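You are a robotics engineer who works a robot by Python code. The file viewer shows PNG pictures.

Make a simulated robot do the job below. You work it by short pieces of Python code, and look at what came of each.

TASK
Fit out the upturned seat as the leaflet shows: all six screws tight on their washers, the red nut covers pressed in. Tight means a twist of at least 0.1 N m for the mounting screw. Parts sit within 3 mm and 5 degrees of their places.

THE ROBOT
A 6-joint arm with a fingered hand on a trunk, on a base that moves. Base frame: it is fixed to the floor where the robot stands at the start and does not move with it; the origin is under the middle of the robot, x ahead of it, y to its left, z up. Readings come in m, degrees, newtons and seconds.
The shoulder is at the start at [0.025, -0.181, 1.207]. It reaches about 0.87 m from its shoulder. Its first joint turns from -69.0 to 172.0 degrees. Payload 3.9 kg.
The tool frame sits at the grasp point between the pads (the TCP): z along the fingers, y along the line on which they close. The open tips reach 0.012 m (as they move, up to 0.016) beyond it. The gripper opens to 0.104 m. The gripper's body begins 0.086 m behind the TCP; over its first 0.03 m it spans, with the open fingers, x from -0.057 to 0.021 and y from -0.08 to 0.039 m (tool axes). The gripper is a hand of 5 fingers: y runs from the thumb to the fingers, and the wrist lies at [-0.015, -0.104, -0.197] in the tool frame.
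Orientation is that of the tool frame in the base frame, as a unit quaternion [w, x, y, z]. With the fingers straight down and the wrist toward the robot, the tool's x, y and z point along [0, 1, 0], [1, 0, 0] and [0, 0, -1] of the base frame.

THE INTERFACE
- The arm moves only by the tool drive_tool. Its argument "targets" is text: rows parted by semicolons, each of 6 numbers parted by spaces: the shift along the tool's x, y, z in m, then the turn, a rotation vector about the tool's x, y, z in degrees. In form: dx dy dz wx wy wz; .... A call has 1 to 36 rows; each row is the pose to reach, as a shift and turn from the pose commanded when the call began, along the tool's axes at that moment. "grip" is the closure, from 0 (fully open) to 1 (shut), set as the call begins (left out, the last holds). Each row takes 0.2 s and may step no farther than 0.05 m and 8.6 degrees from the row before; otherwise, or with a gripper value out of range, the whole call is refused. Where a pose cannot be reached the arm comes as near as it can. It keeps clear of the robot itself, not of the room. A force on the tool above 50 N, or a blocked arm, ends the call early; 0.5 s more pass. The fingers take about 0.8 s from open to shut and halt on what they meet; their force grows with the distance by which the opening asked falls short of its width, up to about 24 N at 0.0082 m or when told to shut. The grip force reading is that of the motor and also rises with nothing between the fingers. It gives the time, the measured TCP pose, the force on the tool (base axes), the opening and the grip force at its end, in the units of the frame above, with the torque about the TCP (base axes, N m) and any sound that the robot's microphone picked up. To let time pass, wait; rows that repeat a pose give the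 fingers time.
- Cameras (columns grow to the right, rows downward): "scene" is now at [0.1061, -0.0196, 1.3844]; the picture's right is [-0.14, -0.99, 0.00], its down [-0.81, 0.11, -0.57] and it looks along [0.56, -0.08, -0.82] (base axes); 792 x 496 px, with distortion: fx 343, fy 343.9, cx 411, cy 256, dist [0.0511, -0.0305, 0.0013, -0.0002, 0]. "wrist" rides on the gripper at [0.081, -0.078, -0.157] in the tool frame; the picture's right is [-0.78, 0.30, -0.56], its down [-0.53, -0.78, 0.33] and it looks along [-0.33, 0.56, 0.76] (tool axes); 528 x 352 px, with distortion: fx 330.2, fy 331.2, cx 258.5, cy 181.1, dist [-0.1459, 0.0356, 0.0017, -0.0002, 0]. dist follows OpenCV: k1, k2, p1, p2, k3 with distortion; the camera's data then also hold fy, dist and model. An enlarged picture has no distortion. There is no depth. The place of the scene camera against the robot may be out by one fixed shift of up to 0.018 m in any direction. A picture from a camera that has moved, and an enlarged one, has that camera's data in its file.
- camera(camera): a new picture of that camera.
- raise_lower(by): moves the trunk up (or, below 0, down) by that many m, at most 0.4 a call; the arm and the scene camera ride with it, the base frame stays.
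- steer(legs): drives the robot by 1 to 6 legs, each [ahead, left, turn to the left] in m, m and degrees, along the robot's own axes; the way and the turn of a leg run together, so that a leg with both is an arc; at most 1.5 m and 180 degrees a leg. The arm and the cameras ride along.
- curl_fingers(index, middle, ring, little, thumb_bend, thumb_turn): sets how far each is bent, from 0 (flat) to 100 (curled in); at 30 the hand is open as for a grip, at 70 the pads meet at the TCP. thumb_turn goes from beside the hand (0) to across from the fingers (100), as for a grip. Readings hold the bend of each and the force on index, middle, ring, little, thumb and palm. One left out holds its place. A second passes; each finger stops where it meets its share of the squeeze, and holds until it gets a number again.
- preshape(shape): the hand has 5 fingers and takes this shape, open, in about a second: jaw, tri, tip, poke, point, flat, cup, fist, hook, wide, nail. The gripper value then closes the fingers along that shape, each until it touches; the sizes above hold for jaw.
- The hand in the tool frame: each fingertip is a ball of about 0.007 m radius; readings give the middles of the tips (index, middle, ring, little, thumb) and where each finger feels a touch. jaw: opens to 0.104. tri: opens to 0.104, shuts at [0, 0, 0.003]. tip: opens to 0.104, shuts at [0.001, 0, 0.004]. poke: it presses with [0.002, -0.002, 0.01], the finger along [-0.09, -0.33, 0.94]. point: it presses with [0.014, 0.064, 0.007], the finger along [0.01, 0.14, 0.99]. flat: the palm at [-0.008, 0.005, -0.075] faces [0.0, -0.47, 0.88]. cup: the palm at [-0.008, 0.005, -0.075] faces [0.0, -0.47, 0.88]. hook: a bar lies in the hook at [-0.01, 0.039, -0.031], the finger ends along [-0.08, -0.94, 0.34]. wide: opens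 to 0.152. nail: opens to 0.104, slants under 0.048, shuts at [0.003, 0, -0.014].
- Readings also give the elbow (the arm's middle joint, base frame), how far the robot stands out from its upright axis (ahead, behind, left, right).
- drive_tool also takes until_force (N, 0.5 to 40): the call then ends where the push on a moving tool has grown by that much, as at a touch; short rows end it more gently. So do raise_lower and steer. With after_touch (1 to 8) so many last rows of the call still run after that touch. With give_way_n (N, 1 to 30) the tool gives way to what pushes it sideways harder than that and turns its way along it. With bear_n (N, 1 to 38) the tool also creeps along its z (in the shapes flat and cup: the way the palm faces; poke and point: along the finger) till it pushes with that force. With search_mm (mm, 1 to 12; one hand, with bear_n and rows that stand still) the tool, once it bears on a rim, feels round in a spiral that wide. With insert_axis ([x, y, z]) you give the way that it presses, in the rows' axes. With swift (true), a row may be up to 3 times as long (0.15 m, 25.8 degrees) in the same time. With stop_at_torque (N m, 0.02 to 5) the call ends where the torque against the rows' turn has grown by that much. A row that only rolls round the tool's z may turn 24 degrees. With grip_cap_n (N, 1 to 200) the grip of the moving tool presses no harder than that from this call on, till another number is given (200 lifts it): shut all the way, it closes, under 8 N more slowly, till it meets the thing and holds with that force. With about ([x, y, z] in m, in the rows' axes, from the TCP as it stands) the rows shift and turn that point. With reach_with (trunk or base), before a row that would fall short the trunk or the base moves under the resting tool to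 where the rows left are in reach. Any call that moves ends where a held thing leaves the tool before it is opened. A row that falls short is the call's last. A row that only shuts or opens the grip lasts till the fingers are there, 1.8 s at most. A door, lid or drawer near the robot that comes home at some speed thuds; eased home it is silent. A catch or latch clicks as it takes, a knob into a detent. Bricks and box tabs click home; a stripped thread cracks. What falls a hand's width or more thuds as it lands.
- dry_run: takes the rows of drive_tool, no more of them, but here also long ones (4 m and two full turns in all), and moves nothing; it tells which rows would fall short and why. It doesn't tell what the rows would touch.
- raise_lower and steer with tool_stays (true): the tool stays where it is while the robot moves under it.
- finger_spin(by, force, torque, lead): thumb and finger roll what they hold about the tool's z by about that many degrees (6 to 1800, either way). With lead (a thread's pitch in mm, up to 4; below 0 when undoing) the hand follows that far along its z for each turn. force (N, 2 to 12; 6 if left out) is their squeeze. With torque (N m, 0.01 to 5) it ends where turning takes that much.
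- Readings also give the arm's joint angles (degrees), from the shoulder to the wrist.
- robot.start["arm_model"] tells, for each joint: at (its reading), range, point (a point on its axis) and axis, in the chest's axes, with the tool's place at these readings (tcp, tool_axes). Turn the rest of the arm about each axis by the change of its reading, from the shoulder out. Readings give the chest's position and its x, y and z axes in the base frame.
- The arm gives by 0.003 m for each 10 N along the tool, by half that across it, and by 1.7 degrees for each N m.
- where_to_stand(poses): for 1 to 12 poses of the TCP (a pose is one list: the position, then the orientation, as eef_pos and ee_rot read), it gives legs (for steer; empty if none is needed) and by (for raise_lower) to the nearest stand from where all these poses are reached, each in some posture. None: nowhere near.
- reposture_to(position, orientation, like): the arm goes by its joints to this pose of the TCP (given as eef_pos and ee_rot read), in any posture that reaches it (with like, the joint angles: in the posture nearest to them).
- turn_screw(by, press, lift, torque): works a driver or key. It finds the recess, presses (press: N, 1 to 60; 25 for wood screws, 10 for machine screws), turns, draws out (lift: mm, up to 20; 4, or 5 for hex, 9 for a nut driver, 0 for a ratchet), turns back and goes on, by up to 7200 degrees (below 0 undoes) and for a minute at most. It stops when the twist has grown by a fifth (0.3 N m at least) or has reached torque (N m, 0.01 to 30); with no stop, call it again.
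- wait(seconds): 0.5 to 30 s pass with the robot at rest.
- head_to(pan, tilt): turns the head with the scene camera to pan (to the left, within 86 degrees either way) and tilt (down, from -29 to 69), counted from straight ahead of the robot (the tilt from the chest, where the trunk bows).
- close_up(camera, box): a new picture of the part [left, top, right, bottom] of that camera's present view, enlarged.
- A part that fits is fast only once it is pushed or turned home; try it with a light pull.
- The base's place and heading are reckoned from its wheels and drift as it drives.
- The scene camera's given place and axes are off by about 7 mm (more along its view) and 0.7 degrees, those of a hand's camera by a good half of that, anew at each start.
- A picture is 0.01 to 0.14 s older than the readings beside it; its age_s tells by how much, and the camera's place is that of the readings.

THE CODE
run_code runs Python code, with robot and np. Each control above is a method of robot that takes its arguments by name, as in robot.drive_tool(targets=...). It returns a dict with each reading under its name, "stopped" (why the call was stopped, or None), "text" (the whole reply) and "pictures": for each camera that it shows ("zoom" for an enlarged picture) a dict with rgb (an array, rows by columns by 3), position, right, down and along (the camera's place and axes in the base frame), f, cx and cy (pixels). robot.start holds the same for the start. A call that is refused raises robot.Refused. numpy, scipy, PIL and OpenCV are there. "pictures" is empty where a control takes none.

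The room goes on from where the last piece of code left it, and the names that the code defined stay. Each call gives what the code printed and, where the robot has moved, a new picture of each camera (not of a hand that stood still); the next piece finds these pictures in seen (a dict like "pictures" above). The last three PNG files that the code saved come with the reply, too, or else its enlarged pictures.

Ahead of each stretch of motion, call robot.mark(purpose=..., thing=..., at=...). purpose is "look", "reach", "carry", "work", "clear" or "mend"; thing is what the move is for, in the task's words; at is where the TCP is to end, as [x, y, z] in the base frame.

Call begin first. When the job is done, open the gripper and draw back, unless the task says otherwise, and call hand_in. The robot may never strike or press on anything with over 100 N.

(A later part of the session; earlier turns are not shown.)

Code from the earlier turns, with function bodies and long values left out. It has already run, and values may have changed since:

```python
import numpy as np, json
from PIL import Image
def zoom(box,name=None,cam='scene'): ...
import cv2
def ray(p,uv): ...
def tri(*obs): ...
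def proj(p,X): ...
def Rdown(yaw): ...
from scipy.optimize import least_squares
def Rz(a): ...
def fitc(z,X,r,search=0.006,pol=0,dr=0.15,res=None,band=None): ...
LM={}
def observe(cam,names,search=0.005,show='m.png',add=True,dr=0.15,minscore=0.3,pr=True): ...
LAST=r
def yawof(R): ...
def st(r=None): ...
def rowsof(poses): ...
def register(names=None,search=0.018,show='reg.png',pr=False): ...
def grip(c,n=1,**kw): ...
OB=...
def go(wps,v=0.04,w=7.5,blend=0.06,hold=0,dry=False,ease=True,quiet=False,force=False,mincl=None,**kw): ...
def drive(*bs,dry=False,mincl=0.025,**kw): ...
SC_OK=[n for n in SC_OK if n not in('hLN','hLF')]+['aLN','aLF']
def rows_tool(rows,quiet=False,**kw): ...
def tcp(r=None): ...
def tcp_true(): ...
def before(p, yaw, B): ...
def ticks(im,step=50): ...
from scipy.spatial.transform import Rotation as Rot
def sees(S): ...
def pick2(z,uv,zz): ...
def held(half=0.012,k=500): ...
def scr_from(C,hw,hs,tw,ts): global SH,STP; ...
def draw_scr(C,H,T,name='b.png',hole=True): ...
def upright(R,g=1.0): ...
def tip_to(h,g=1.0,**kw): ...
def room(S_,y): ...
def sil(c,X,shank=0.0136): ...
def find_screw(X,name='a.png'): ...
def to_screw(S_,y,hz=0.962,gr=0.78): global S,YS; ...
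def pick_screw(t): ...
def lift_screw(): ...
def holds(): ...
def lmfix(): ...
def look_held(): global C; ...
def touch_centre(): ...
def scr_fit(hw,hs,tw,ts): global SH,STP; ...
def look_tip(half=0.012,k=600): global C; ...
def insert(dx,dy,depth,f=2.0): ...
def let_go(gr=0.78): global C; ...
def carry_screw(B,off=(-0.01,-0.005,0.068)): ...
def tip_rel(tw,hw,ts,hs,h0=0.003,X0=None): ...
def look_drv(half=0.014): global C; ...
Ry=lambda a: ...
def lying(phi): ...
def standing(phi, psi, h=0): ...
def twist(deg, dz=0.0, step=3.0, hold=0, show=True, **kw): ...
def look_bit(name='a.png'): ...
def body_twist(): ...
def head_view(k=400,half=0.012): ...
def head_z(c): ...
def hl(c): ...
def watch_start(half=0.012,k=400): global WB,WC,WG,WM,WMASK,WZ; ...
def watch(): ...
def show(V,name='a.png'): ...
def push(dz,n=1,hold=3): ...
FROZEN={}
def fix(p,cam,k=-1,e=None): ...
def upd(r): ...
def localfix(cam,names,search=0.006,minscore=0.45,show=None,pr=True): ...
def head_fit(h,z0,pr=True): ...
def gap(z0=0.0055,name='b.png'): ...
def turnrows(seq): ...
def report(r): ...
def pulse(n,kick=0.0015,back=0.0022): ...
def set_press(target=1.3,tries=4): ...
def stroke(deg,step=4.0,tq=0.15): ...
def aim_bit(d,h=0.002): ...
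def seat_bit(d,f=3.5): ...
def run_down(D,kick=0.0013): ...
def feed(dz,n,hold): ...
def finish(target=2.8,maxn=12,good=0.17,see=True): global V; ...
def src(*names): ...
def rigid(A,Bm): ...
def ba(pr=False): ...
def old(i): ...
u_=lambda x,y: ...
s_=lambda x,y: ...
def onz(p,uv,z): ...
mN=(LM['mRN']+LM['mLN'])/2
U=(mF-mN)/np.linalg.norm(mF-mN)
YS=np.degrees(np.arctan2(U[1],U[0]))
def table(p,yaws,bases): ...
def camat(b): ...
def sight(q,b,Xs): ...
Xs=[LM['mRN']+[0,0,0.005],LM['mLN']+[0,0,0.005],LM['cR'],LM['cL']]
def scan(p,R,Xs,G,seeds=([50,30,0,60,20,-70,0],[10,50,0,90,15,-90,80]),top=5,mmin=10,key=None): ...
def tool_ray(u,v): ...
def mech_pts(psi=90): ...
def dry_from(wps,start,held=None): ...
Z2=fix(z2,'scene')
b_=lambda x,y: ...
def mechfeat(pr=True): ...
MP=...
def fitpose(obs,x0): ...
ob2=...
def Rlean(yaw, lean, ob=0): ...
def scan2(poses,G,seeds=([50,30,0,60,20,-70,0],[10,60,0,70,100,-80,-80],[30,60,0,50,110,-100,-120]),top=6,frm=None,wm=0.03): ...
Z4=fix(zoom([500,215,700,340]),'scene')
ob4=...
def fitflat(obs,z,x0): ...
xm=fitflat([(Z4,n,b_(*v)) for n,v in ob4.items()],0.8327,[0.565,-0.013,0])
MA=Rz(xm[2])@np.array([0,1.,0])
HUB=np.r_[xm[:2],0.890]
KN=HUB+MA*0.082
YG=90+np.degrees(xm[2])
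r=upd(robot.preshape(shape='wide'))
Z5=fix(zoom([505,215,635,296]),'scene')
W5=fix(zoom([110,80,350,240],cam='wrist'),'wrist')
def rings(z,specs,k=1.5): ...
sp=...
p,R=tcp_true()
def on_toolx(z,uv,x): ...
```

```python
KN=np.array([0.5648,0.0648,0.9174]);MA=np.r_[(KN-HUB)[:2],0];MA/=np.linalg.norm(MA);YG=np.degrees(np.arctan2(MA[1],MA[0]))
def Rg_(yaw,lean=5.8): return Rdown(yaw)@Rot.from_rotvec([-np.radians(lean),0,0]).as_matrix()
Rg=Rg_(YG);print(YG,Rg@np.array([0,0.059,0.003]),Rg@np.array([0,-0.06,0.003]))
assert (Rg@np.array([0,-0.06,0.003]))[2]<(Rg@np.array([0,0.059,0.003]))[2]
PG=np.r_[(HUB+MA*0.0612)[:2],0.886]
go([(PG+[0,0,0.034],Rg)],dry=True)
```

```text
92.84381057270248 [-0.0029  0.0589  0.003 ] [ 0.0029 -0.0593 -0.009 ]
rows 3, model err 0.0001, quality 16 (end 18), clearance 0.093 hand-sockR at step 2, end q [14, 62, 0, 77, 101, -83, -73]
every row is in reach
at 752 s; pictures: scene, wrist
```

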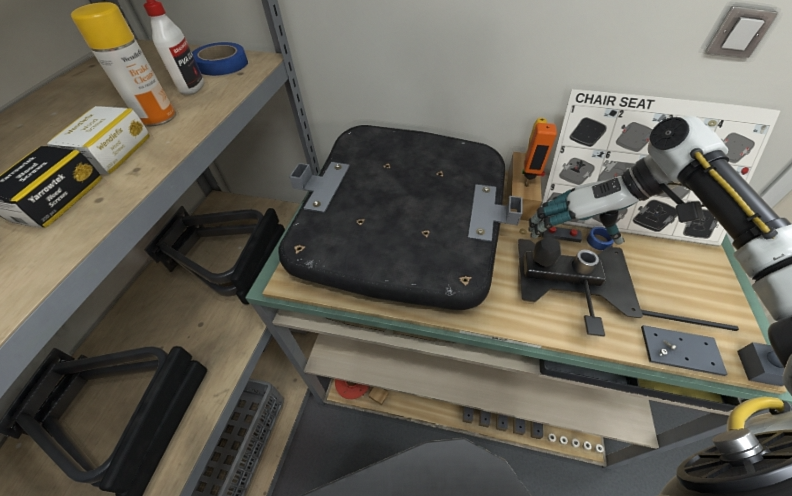

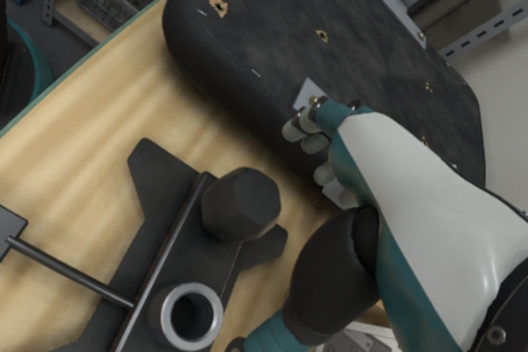

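```python
robot.mark(purpose='reach',thing='mechanism: thumb in the hub, fingers behind the knob',at=PG.tolist())
r=upd(robot.preshape(shape='tri'));st(r);print(r['fingertips'])
go([(PG+[0,0,0.026],Rg)],v=0.02,until_force=4,mincl=0.005)
p,R=tcp_true();tips=np.array(LAST['fingertips'])@R.T+p;print('thumb-hub',(tips[4]-HUB)*1000,'index-knob',(tips[0]-KN)*1000,'middle',(tips[1]-KN)*1000)
Z5=fix(zoom([505,215,635,296]),'scene');W5=fix(zoom([130,90,400,270],cam='wrist'),'wrist');W6=fix(zoom([110,230,290,350],cam='wrist'),'wrist')
sp=[(KN,0.0195,(255,0,255)),(np.r_[KN[:2],0.898],0.027,(0,255,0)),(HUB,0.0207,(255,0,0)),(np.r_[tips[4][:2],0.890],0.0088,(0,255,255))]
Image.fromarray(rings(Z5,sp,2)).save('a.png');Image.fromarray(np.hstack([rings(W5,sp,1.5),rings(W6,sp,1.5)])).save('b.png')
```

```text
t=752.8 p=[0.5668 0.0277 0.9369] yaw=92.62 tilt=[ 0.38 -1.28] F=[-0.2, -0.2, 0.1] T=[-0.02, 0.01, 0.0] w=0.0961 gf=0.1 ff=[0.0, 0.1, 0.1, 0.0, 0.0, 0.0] q=[12, 65, 0, 83, 97, -84, -67] cz=1.272 stop=None
   > stops so far: 1
[[0.0089, 0.06, 0.0021], [-0.009, 0.0592, 0.0038], [-0.0257, -0.0075, -0.0502], [-0.0374, -0.0095, -0.0556], [0.001, -0.0601, 0.0008]]
t=754.7 p=[0.564  0.0422 0.9112] yaw=93.01 tilt=[-0.23  5.74] F=[-0.3, -0.9, -0.4] T=[0.0, -0.01, 0.02] w=0.0955 gf=0.1 ff=[0.0, 0.0, 0.0, 0.0, 0.0, 0.0] q=[12, 62, 0, 78, 101, -82, -73] cz=1.272 stop=None
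   > joints allow a turn about the tool's z of: [40.0, -30.0]
   > stops so far: 1
thumb-hub [-2.4663  1.1106 13.8856] index-knob [-13.0428  35.7976  -3.6758] middle [ 5.115  37.0892 -4.0202]
at 755 s; pictures: scene, wrist, a.png, b.png
```

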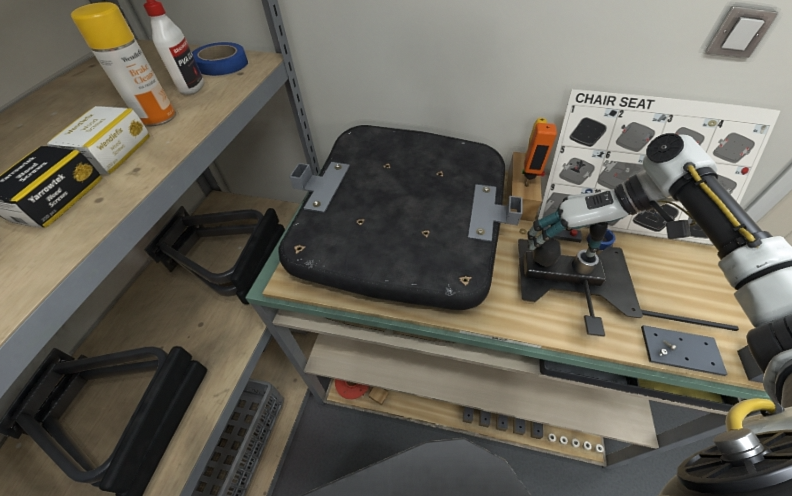

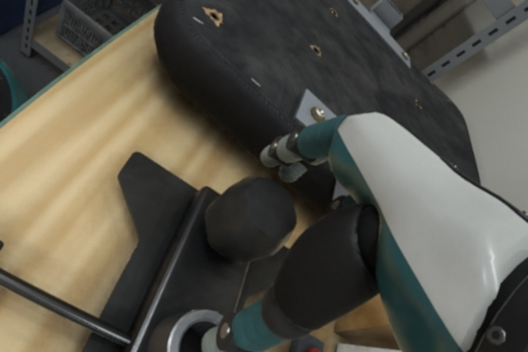

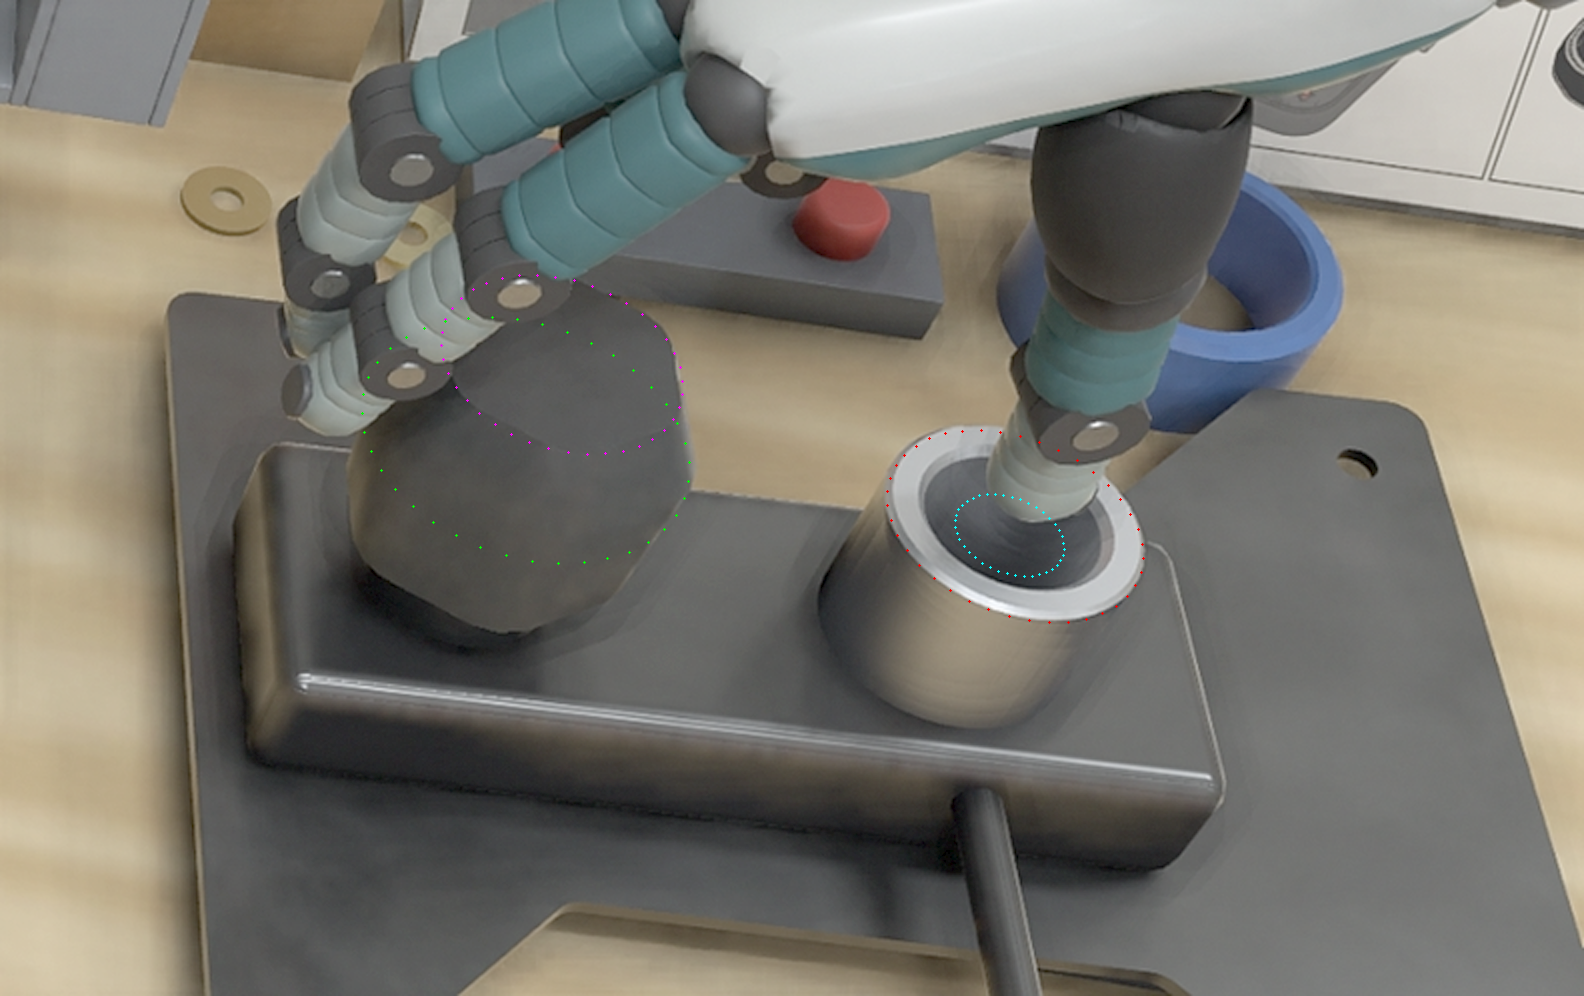

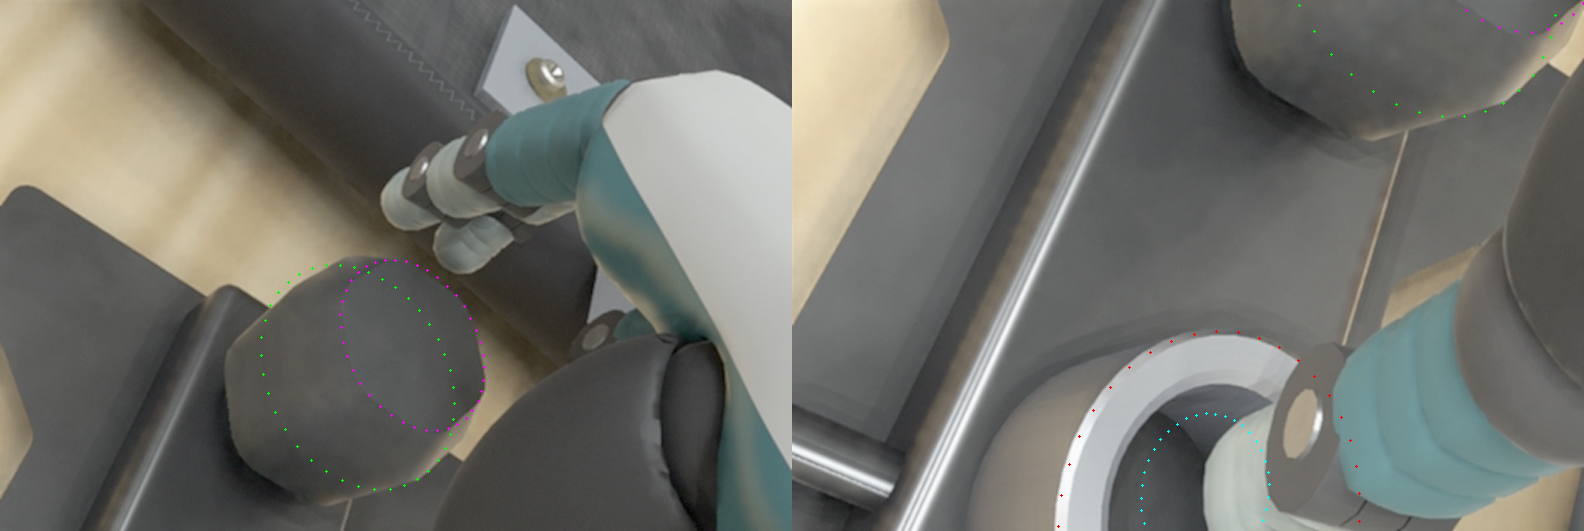

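```python
p,R=tcp()
r=rows_tool([R.T@np.array(v) for v in([0.0018,0,-0.004],[0.0022,0,-0.011],[0.0022,0,-0.019],[0.0022,0,-0.0255])],until_force=5)
grip(1.0,n=6,grip_cap_n=200);print(LAST['finger forces'],tcp_true()[0])
```

```text
t=758.5 p=[0.5676 0.0429 0.8863] yaw=93.19 tilt=[-0.3   5.68] F=[-1.0, 1.6, 2.5] T=[0.05, -0.02, -0.01] w=0.0979 gf=0.0 ff=[2.7, 0.1, 0.0, 0.1, 0.0, 0.0] q=[14, 58, 0, 74, 97, -83, -76] cz=1.272 stop=None
   > touch: [[0.0083, 0.0486, -0.0139], -, -, -, -]
   > joints allow a turn about the tool's z of: [40.0, -30.0]
   > stops so far: 1
t=760.6 p=[0.5679 0.0421 0.8866] yaw=93.02 tilt=[-0.32  5.65] F=[0.0, 1.2, 3.3] T=[0.06, 0.08, -0.11] w=0.0919 gf=23.4 ff=[17.0, 11.2, 0.0, 0.1, 26.2, 0.1] q=[14, 58, 0, 74, 97, -83, -76] cz=1.272 stop=None
   > mean force: [-0.39, 1.7, 2.79]
   > touch: [[0.0095, 0.0491, -0.0126], [-0.0072, 0.0465, 0.0036], -, -, [0.0007, -0.0456, -0.0024]]
   > joints allow a turn about the tool's z of: [40.0, -30.0]
   > stops so far: 1
   tips [[0.0098, 0.0591, 0.0022], [-0.0094, 0.0506, 0.004], [-0.0253, -0.0059, -0.0638], [-0.0365, -0.0077, -0.0692], [0.0012, -0.0519, 0.003]]
[17.0, 11.2, 0.0, 0.1, 26.2, 0.1] [0.5679 0.0421 0.8866]
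at 761 s; pictures: scene, wrist
```

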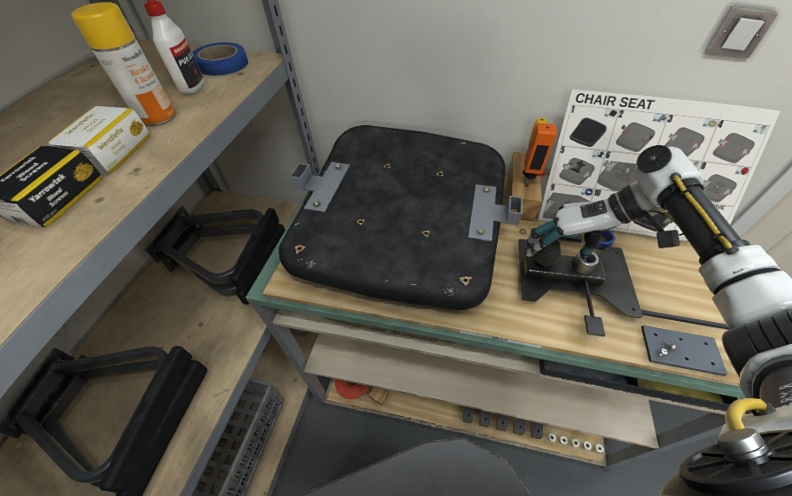

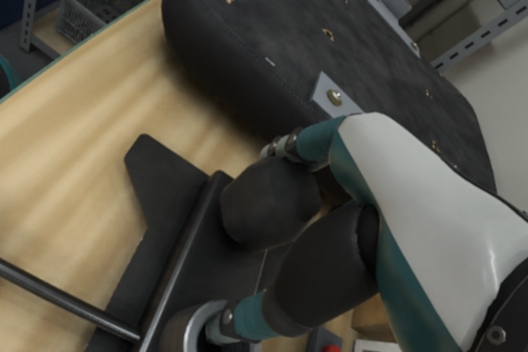

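```python
WA=fix(zoom([60,100,360,300],cam='wrist'),'wrist')
robot.mark(purpose='carry',thing='mechanism onto the seat',at=[0.727,0.392,0.95])
p,R=tcp();r=rows_tool([R.T@np.array([0,0,h]) for h in(0.002,0.005,0.009,0.013,0.016,0.016,0.016,0.016)]);print(r['fingertips'])
WB_=fix(zoom([60,100,360,300],cam='wrist'),'wrist');Z3=fix(zoom([500,205,700,330]),'scene')
Image.fromarray(ticks(cv2.resize(Z3['rgb'],None,fx=2,fy=2,interpolation=cv2.INTER_CUBIC))).save('b.png')
Image.fromarray(np.hstack([ticks(cv2.resize(w['rgb'],None,fx=1.5,fy=1.5,interpolation=cv2.INTER_CUBIC)) for w in(WA,WB_)])).save('c.png')
```

```text
t=762.5 p=[0.5685 0.0426 0.9012] yaw=93.09 tilt=[-0.18  5.52] F=[0.4, 0.2, -11.8] T=[0.24, 0.01, 0.0] w=0.0921 gf=24.1 ff=[14.1, 11.6, 0.0, 0.0, 26.8, 0.1] q=[14, 60, 0, 77, 99, -83, -74] cz=1.272 stop=None
   > mean force: [-0.29, -0.08, -11.25]
   > touch: [[0.0089, 0.0478, -0.0109], [-0.0067, 0.0465, 0.0037], -, -, [0.0, -0.0469, -0.0008]]
   > joints allow a turn about the tool's z of: [40.0, -30.0]
   > stops so far: 1
[[0.0099, 0.0573, 0.0027], [-0.009, 0.0496, 0.0039], [-0.0249, -0.0054, -0.0648], [-0.0373, -0.0056, -0.0699], [0.0003, -0.0509, 0.0029]]
at 763 s; pictures: scene, wrist, b.png, c.png
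```

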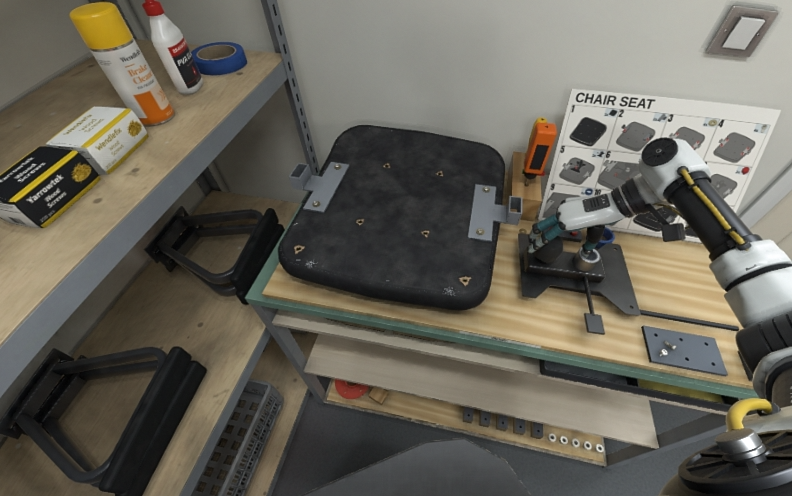

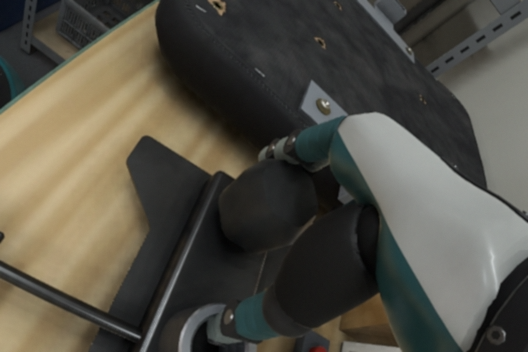

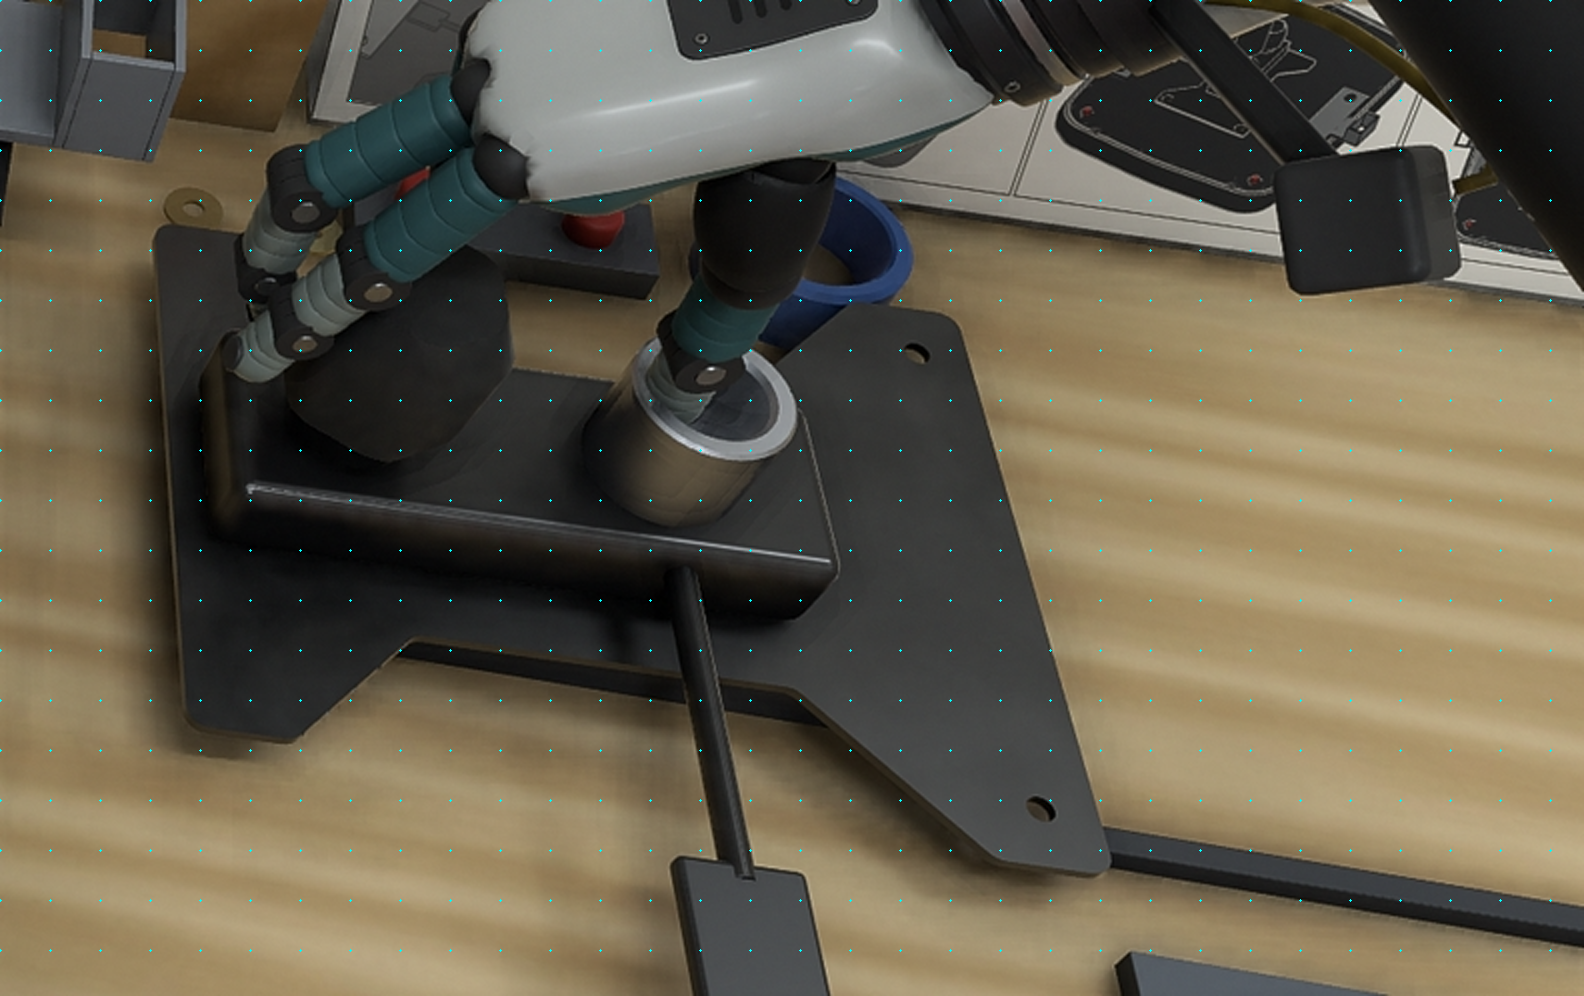

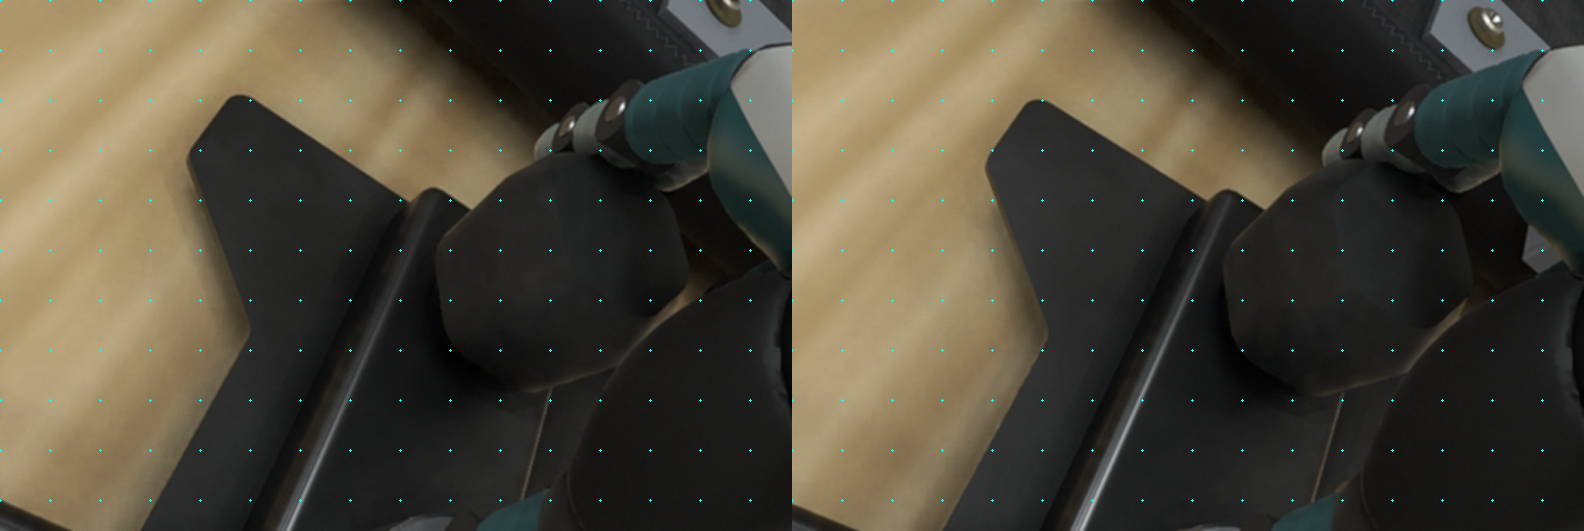

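```python
ob3=dict(a=(187,734),b=(295,739),c=(412,640),d=(797,690),e=(1000,861),f=(1113,875),i=(151,224),hub=(715,398),kN=(1041,809),kF=(917,353))
x2=fitpose([(Z4,n,b_(*v)) for n,v in ob4.items()],np.r_[HUB[:2],0.8327,0,0,0])
x3=fitpose([(Z3,n,b_(*v)) for n,v in ob3.items()],np.r_[HUB[:2],0.8327,0,0,0])
for x in(x2,x3):
    R=Rot.from_rotvec(x[3:]).as_matrix();print({n:round(float((x[:3]+R@np.array(MP[n]))[2]),4) for n in ['a','i','f','kF','hub']})
p,R=tcp_true();print(np.array(LAST['fingertips'])[4]@R.T+p)
```

```text
res 2.8 origin [ 0.5696 -0.0191  0.8315] rot [-0.35  0.39  2.81]
res 4.0 origin [ 0.5738 -0.0158  0.8389] rot [ 2.75 -2.03  3.8 ]
{'a': 0.8314, 'i': 0.8302, 'f': 0.8329, 'kF': 0.8316, 'hub': 0.8888}
{'a': 0.8414, 'i': 0.8479, 'f': 0.8302, 'kF': 0.8371, 'hub': 0.8961}
[ 0.571  -0.0077  0.8934]
at 763 s; pictures: none, as the robot has not moved
```

```python
Zh=fix(zoom([555,225,625,283]),'scene');Wh=fix(zoom([140,262,275,352],cam='wrist'),'wrist')
p,R=tcp_true();tt=np.array(LAST['fingertips'])[4]@R.T+p
fs=fitc(Zh,np.array([0.571,-0.018,0.898]),0.0207,0.006,0,0.02)
out=[]
for zz in(0.894,0.896,0.898,0.900,0.902,0.904):
    a=fitc(Zh,np.array([0.571,-0.018,zz]),0.0207,0.008,0,0.02);b=fitc(Wh,np.array([0.569,-0.018,zz]),0.0207,0.006,0,0.02);print(zz,a['C'].round(4),round(a['score'],2),b['C'].round(4),round(b['score'],2),round(b['r']*1000,2))
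sp=[(fs['C'],0.0207,(255,0,0)),(tt,0.0088,(0,255,255))]
Image.fromarray(rings(Zh,sp,1.5)).save('a.png');Image.fromarray(rings(Wh,sp,2)).save('b.png')
```

```text
0.894 [ 0.5742 -0.0203  0.894 ] 0.53 [ 0.5717 -0.0175  0.894 ] 0.24 19.98
0.896 [ 0.5724 -0.0193  0.896 ] 0.53 [ 0.5723 -0.0183  0.896 ] 0.25 21.15
0.898 [ 0.5706 -0.0184  0.898 ] 0.53 [ 0.5719 -0.019   0.898 ] 0.25 21.46
0.9 [ 0.5688 -0.0173  0.9   ] 0.53 [ 0.571  -0.0196  0.9   ] 0.28 21.29
0.902 [ 0.567  -0.0163  0.902 ] 0.53 [ 0.57   -0.0202  0.902 ] 0.28 21.09
0.904 [ 0.5651 -0.0153  0.904 ] 0.53 [ 0.5689 -0.0206  0.904 ] 0.29 20.69
at 763 s; pictures: a.png, b.png
```

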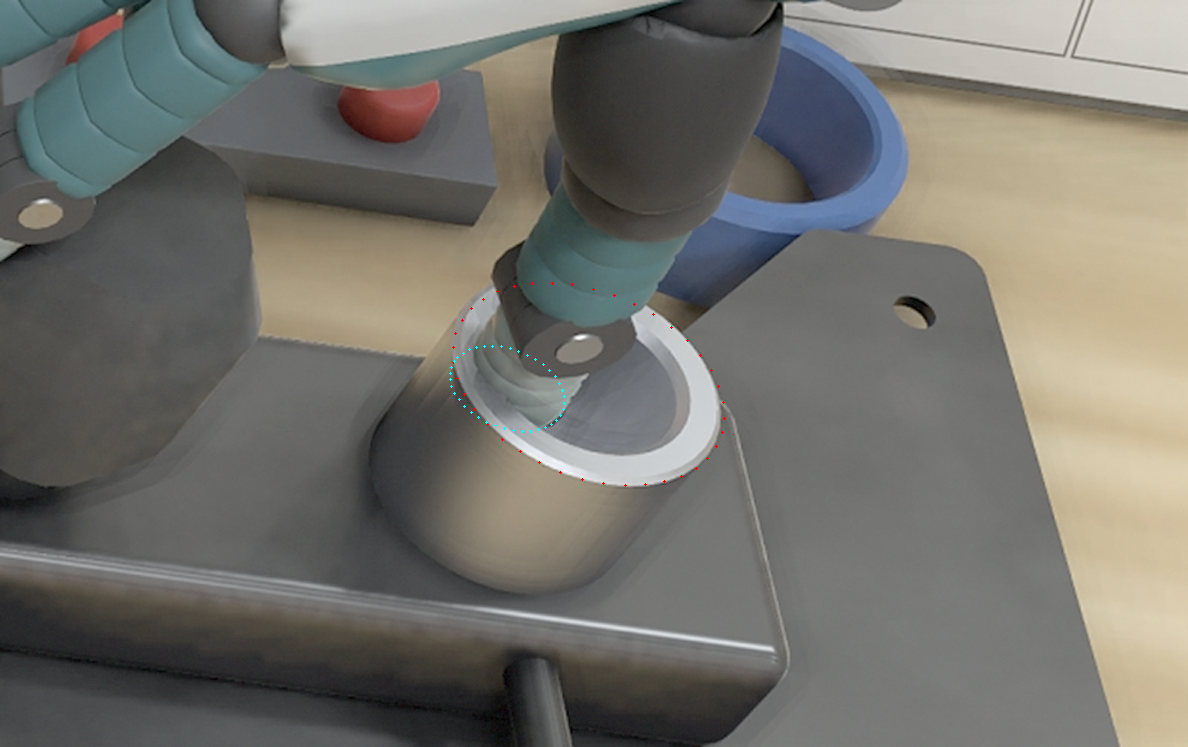

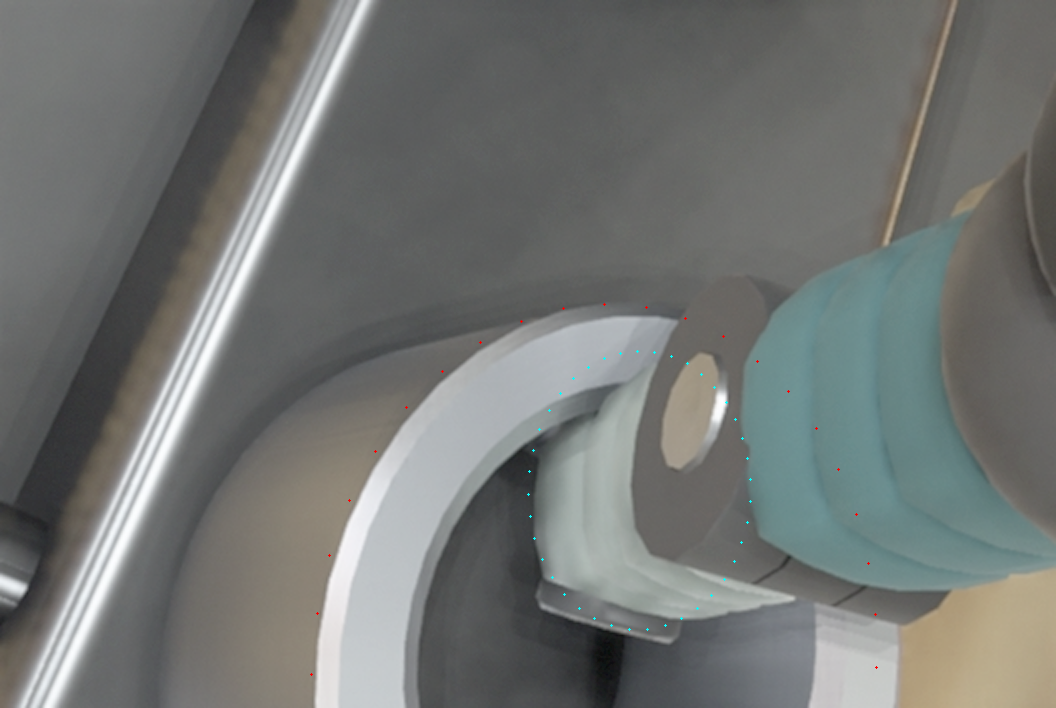

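```python
c_=lambda x,y:((x+.5)/1.5-.5,(y+.5)/1.5-.5)
X,e=tri((Zh,c_(580,348)),(Wh,b_(695,410)));p,R=tcp_true();print((R.T@(X-p)*1000).round(1),np.round(e,4),LAST['fingertips'][4],LAST['bend'])
X,e=tri((Z3,b_(305,343)),(WB_,c_(1357-792,131)));print('index DIP',(R.T@(X-p)*1000).round(1),np.round(e,4))
X,e=tri((Z3,b_(378,292)),(WB_,c_(1408-792,112)));print('index PIP',(R.T@(X-p)*1000).round(1),np.round(e,4))
```

```text
[  9.8 -49.8 -19.3] [0.0001 0.0001] [0.0003, -0.0509, 0.0029] [31.0, 37.0, 100.0, 100.0, 37.0, 98.0]
index DIP [ 17.5  52.4 -13.8] [0.0003 0.0003]
index PIP [ 18.4  43.8 -37.7] [0.0005 0.0005]
at 763 s; pictures: none, as the robot has not moved
```

```python
YM=-12.0;COM=np.array([0.567,0.018,0.8465]);MA=Rz(np.radians(YM))@np.array([0,1.,0])
RF=Rlean(YM,15,180);PF=COM-MA*0.003;print((RF@np.array([0,0,-1])).round(2),yawof(RF))
G=[(x,y,t_) for x in(-0.08,-0.04,0.0,0.04) for y in np.arange(-0.3,0.3,0.05) for t_ in range(20,91,5)]
scan2([(PF,RF),(PF+[-0.01,0.0,0.125],RF)],G,wm=0.06,top=8,seeds=([10,60,0,70,100,-80,-80],[20,55,0,60,90,-100,-130]))
PLF=np.r_[(mN+U*(0.0975+0.034))[:2],0.8465+0.0655];RLF=Rlean(-90+YS,15,180)
print('place');scan(PLF,RLF,Xs,[(x,y,t_) for x in(-0.04,0.0,0.04) for y in np.arange(-0.1,0.3,0.05) for t_ in range(35,71,5)],seeds=([50,25,0,53,42,-76,-43],),top=8,mmin=15)
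```

```text
[-0.05 -0.25  0.97] 168.0
   [ 0.   -0.05 55.  ] m 14 cl 0.047 [[12, 50, 0, 82, 88, -101, -118], [11, 67, 0, 97, 109, -98, -104]]
   [ 0.04  0.05 45.  ] m 11 cl 0.058 [[7, 51, 0, 91, 90, -103, -120], [4, 73, 0, 105, 114, -95, -109]]
   [-0.04 -0.2  70.  ] m 16 cl 0.056 [[23, 49, 0, 63, 84, -99, -119], [20, 64, 0, 81, 101, -99, -102]]
   [ 0.  -0.1 60. ] m 13 cl 0.035 [[12, 51, 0, 82, 90, -97, -115], [9, 69, 0, 96, 109, -94, -102]]
   [-0.04 -0.   55.  ] m 11 cl 0.100 [[15, 53, 0, 70, 89, -104, -128], [9, 72, 0, 87, 112, -100, -115]]
   [-0.04 -0.25 75.  ] m 16 cl 0.058 [[26, 50, 0, 57, 83, -97, -119], [21, 64, 0, 77, 100, -98, -102]]
   [ 0.   0.1 45. ] m 9 cl 0.109 [[10, 54, 0, 79, 90, -106, -130], [4, 76, 0, 94, 115, -100, -120]]
   [-0.04 -0.15 65.  ] m 13 cl 0.060 [[22, 49, 0, 66, 84, -101, -120], [20, 63, 0, 84, 102, -102, -104]]
place
   ([-0.04, 0.1, 60.0], 22, [37, 123, 22, 161], [48, 30, 0, 50, 39, -66, -54])
   ([-0.04, 0.1, 65.0], 22, [53, 128, 40, 155], [40, 38, 0, 58, 45, -66, -49])
   ([-0.04, 0.15, 55.0], 25, [36, 127, 15, 161], [46, 29, 0, 55, 41, -69, -56])
   ([-0.04, 0.15, 60.0], 24, [54, 128, 35, 155], [38, 37, 0, 63, 47, -68, -51])
   ([-0.04, 0.15, 65.0], 21, [78, 128, 61, 149], [29, 46, 0, 69, 54, -65, -45])
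   ([-0.04, 0.20000000000000004, 50.0], 27, [33, 128, 6, 161], [45, 28, 0, 58, 42, -71, -59])
   ([-0.04, 0.20000000000000004, 55.0], 25, [52, 128, 27, 155], [37, 36, 0, 65, 48, -70, -53])
   ([-0.04, 0.20000000000000004, 60.0], 22, [76, 128, 55, 149], [28, 45, 0, 71, 55, -67, -48])
at 763 s; pictures: none, as the robot has not moved
```

```python
p,R=tcp();c0=np.array([0.570,0.019,0]);rows=[]
for f,h in((0.08,0),(0.25,0),(0.45,0),(0.65,0),(0.85,-0.001),(0.97,-0.003),(1,-0.007),(1,-0.0105),(1,-0.013)):
    Rr=Rz(np.radians(-15.5*f));rows.append((Rr@(p-c0)+c0+[-0.003*f,-0.001*f,h],Rr@R))
robot.mark(purpose='mend',thing='mechanism: set it down turned, for a grip across its box',at=rows[-1][0].tolist())
r=upd(robot.drive_tool(targets=rowsof(rows)));st(r)
print(LAST['fingertips'])
```

```text
t=764.6 p=[0.5716 0.0413 0.8938] yaw=77.98 tilt=[1.41 4.53] F=[2.4, 3.0, 0.6] T=[-0.35, 0.03, 0.21] w=0.0920 gf=23.7 ff=[18.3, 11.7, 0.0, 0.0, 26.0, 0.0] q=[2, 66, 0, 85, 101, -64, -60] cz=1.272 stop=None
   > touch: [[0.0079, 0.0463, -0.0096], [-0.0076, 0.0455, 0.0037], -, -, [-0.0014, -0.0475, 0.0011]]
   > joints allow a turn about the tool's z of: [30.0, -50.0]
   > stops so far: 1
[[0.0087, 0.0573, 0.0028], [-0.01, 0.0496, 0.0053], [-0.0248, -0.0036, -0.0654], [-0.0367, -0.0053, -0.0708], [-0.0024, -0.052, 0.003]]
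at 765 s; pictures: scene, wrist
```

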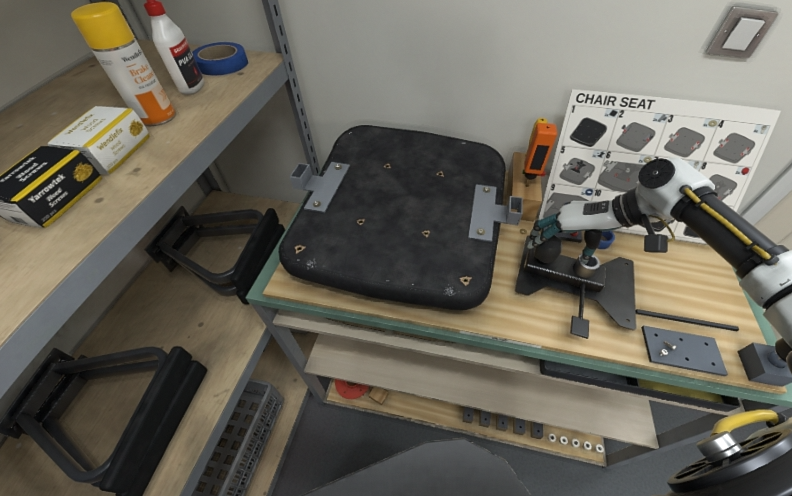

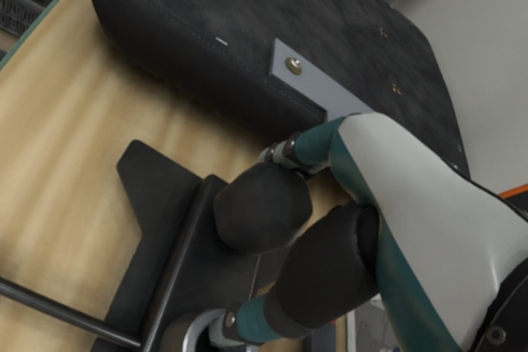

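```python
grip(0.0)
p,R=tcp();BM=(0.0,-0.05,55)
pb,yb=before([0.575,-0.005,0.965],110,BM);print(pb,yb)
robot.mark(purpose='reach',thing='mechanism, across its box',at=PF.tolist())
go([(p+[0,0,0.012],R),(p+[0,0,0.05],R),(np.r_[0.555,0.04,0.965],84)],blend=0.02,v=0.03,mincl=0.005)
FROZEN.clear();localfix('scene',['cR','cL','mRN','mLN','mLF','mRF'],0.003,0.6,pr=False)
Z4=fix(zoom([500,215,700,340]),'scene');Image.fromarray(ticks(cv2.resize(Z4['rgb'],None,fx=2,fy=2,interpolation=cv2.INTER_CUBIC))).save('b.png')
OB.update(mech=((0.53,-0.06,0.8),(0.615,0.10,0.92)));drive(BM,dry=True)
```

```text
t=767.5 p=[0.5711 0.0403 0.895 ] yaw=78.33 tilt=[1.39 3.57] F=[-0.2, -0.1, 0.8] T=[0.02, 0.04, 0.0] w=0.1009 gf=0.0 ff=[0.0, 0.1, 0.1, 0.1, 0.0, 0.0] q=[2, 66, 0, 86, 100, -64, -59] cz=1.273 stop=None
   > mean force: [0.03, 0.4, -1.78]
   > joints allow a turn about the tool's z of: [30.0, -50.0]
   > stops so far: 1
   tips [[0.0088, 0.0587, 0.0019], [-0.0092, 0.058, 0.0042], [-0.0249, -0.0063, -0.0573], [-0.0376, -0.0076, -0.0636], [0.0001, -0.0592, 0.0027]]
[0.505  0.0588 0.965 ] 86.28150990445289
t=769.0 p=[0.5549 0.0371 0.9592] yaw=83.18 tilt=[-0.22  1.88] F=[-0.3, -0.4, -0.3] T=[-0.01, 0.01, 0.0] w=0.1009 gf=0.1 ff=[0.1, 0.1, 0.0, 0.1, 0.0, 0.1] q=[-3, 80, 0, 92, 113, -63, -59] cz=1.273 stop=None
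   > joints allow a turn about the tool's z of: [0.0, -40.0]
   > stops so far: 1
((0.0, -0.05, 55),) sweep clearance 0.101 hand-driver at step 19, base max x -0.000, tcp x max 0.629 end [ 0.629 -0.005  0.959] yaw 107
at 769 s; pictures: scene, wrist, b.png
```

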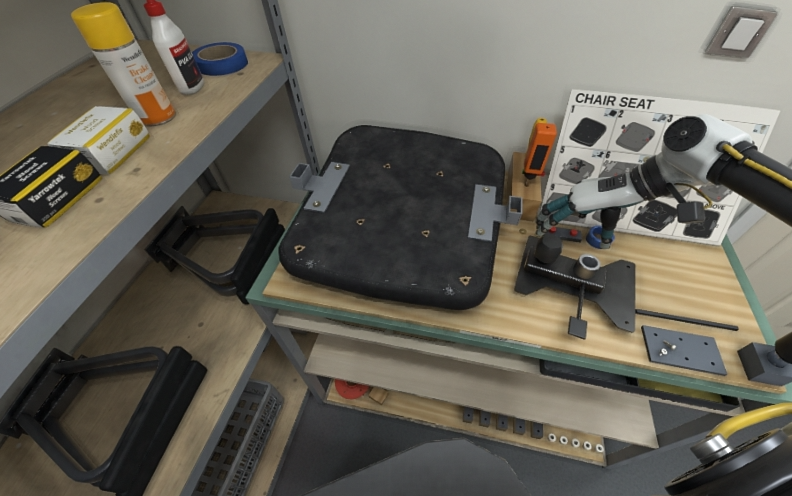

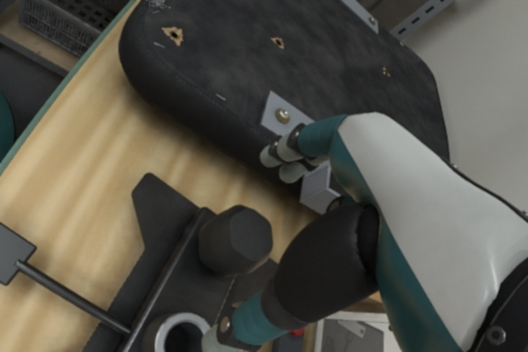

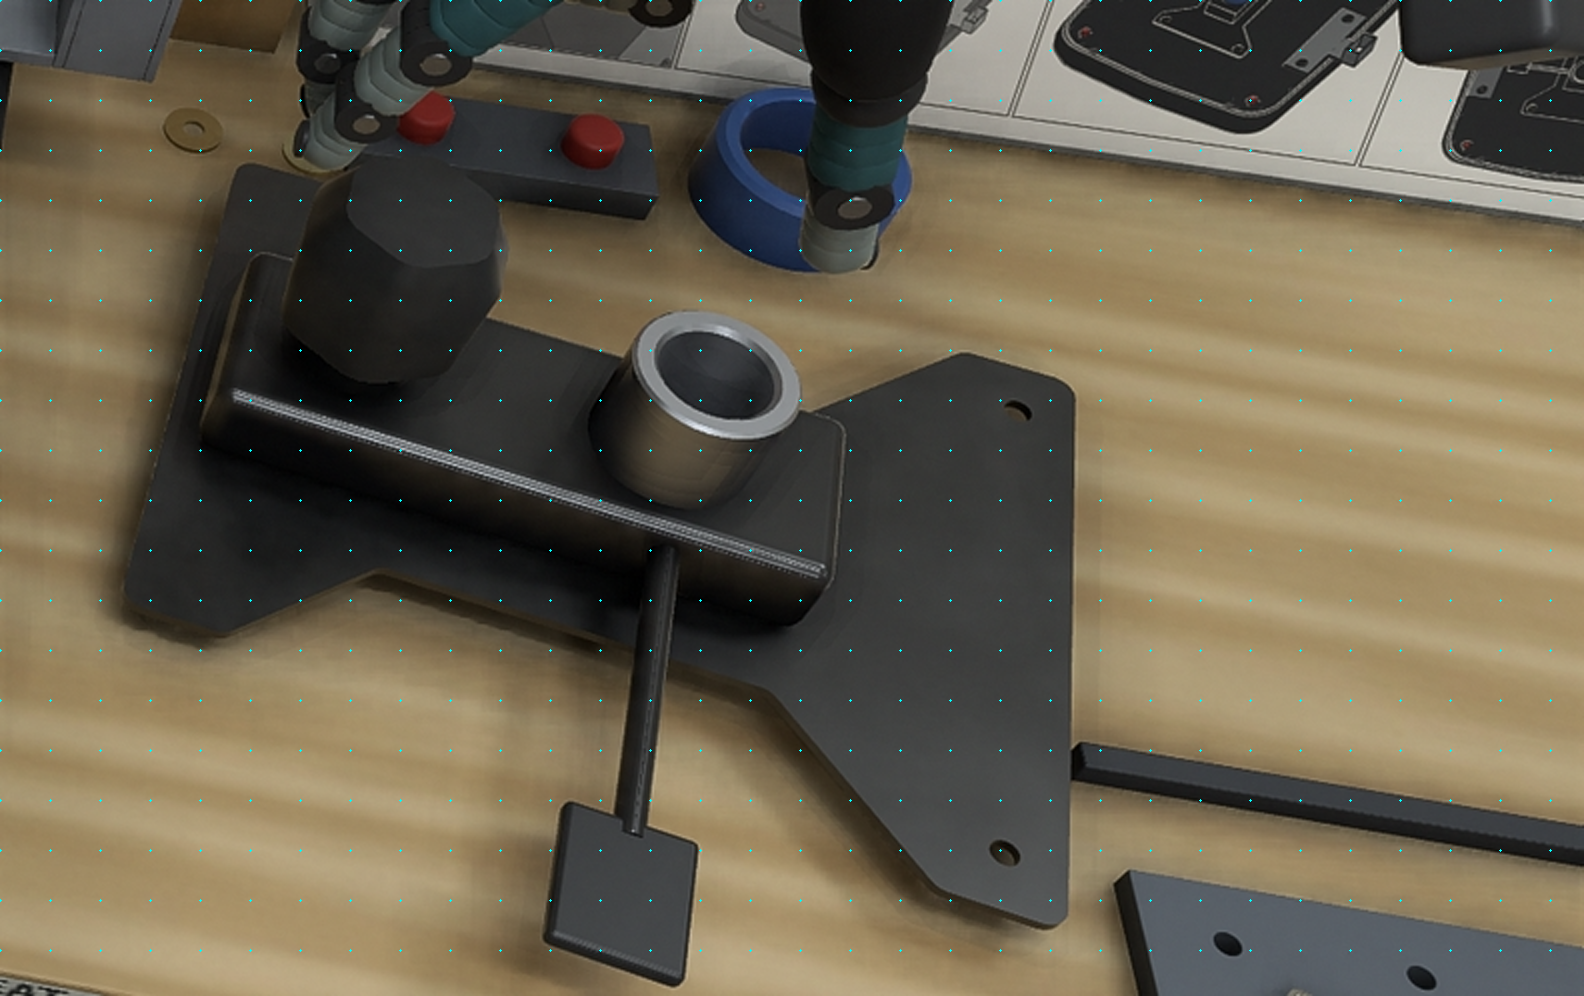

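```python
ob4=dict(a=(122,607),b=(221,633),c=(376,571),d=(768,687),e=(937,886),f=(1066,931),i=(234,161),hub=(716,374),kN=(1004,853),kF=(1018,410))
xm=fitflat([(Z4,n,b_(*v)) for n,v in ob4.items()],0.8327,[0.565,-0.013,0])
for n in('kN','kF'): LM[n]=np.r_[xm[:2],0.8327]+Rz(xm[2])@np.array(MP[n])
o=observe('scene',['kN','kF'],search=0.004,add=False,dr=0.06,show=None)
for n in o: LM[n]=o[n]['C']
dk=LM['kF']-LM['kN'];YM=np.degrees(np.arctan2(dk[1],dk[0]));MA=Rz(np.radians(YM))@np.array([0,1.,0]);HUB=(LM['kF']+LM['kN'])/2+MA*0.0975;HUB[2]=0.89;print(YM,np.linalg.norm(dk),HUB)
drive(BM)
SC_OK[:]=['kF','kN','s4','cL','mLN','mLF','mRF','mRN','cR']
register(show=None);ba(pr=True)
RF=Rlean(YM,15,180);PF=np.r_[(HUB+MA*0.034)[:2],0.8465]
go([(np.r_[PF[:2],0.955]-MA*0.005,RF)],dry=True)
```

```text
res 3.2 hub [ 0.5569 -0.0205] yaw -11.0
kN [ 0.4644 -0.1017  0.8327] d(mm)=[-0.3  -0.02] r=3.61 s=0.97
kF [ 0.6114 -0.131   0.8327] d(mm)=[-0.51 -0.46] r=3.58 s=0.85
-11.30089676433623 0.14988040378993148 [ 0.557  -0.0208  0.89  ]
sweep clearance 0.101 hand-driver at step 19, base max x -0.000, tcp x max 0.629 end [ 0.629 -0.005  0.959] yaw 107 | base [-0.004  -0.0559 55.3815]
t=771.9 p=[ 0.6254 -0.0038  0.9576] yaw=107.23 tilt=[-0.94  1.71] F=[1.3, 0.2, 0.2] T=[-0.02, 0.01, -0.04] w=0.1009 gf=0.0 ff=[0.1, 0.0, 0.0, 0.1, 0.0, 0.0] q=[-3, 80, 0, 92, 112, -63, -59] cz=1.273 stop=None
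   > stops so far: 1
registered on 9/9: shift at base [0.3 4.7] mm, turn -0.48 deg, rms 0.10 mm; out: []
stand [ -7.7   8.6 -15.5] max res 0.8
rows 11, model err 0.0002, quality 7 (end 15), clearance 0.086 elbow-column at step 10, end q [11, 65, 0, 93, 105, -100, -108]
every row is in reach
at 772 s; pictures: scene, wrist, 3932_zoom.png, 3933_zoom.png, 3934_zoom.png
```

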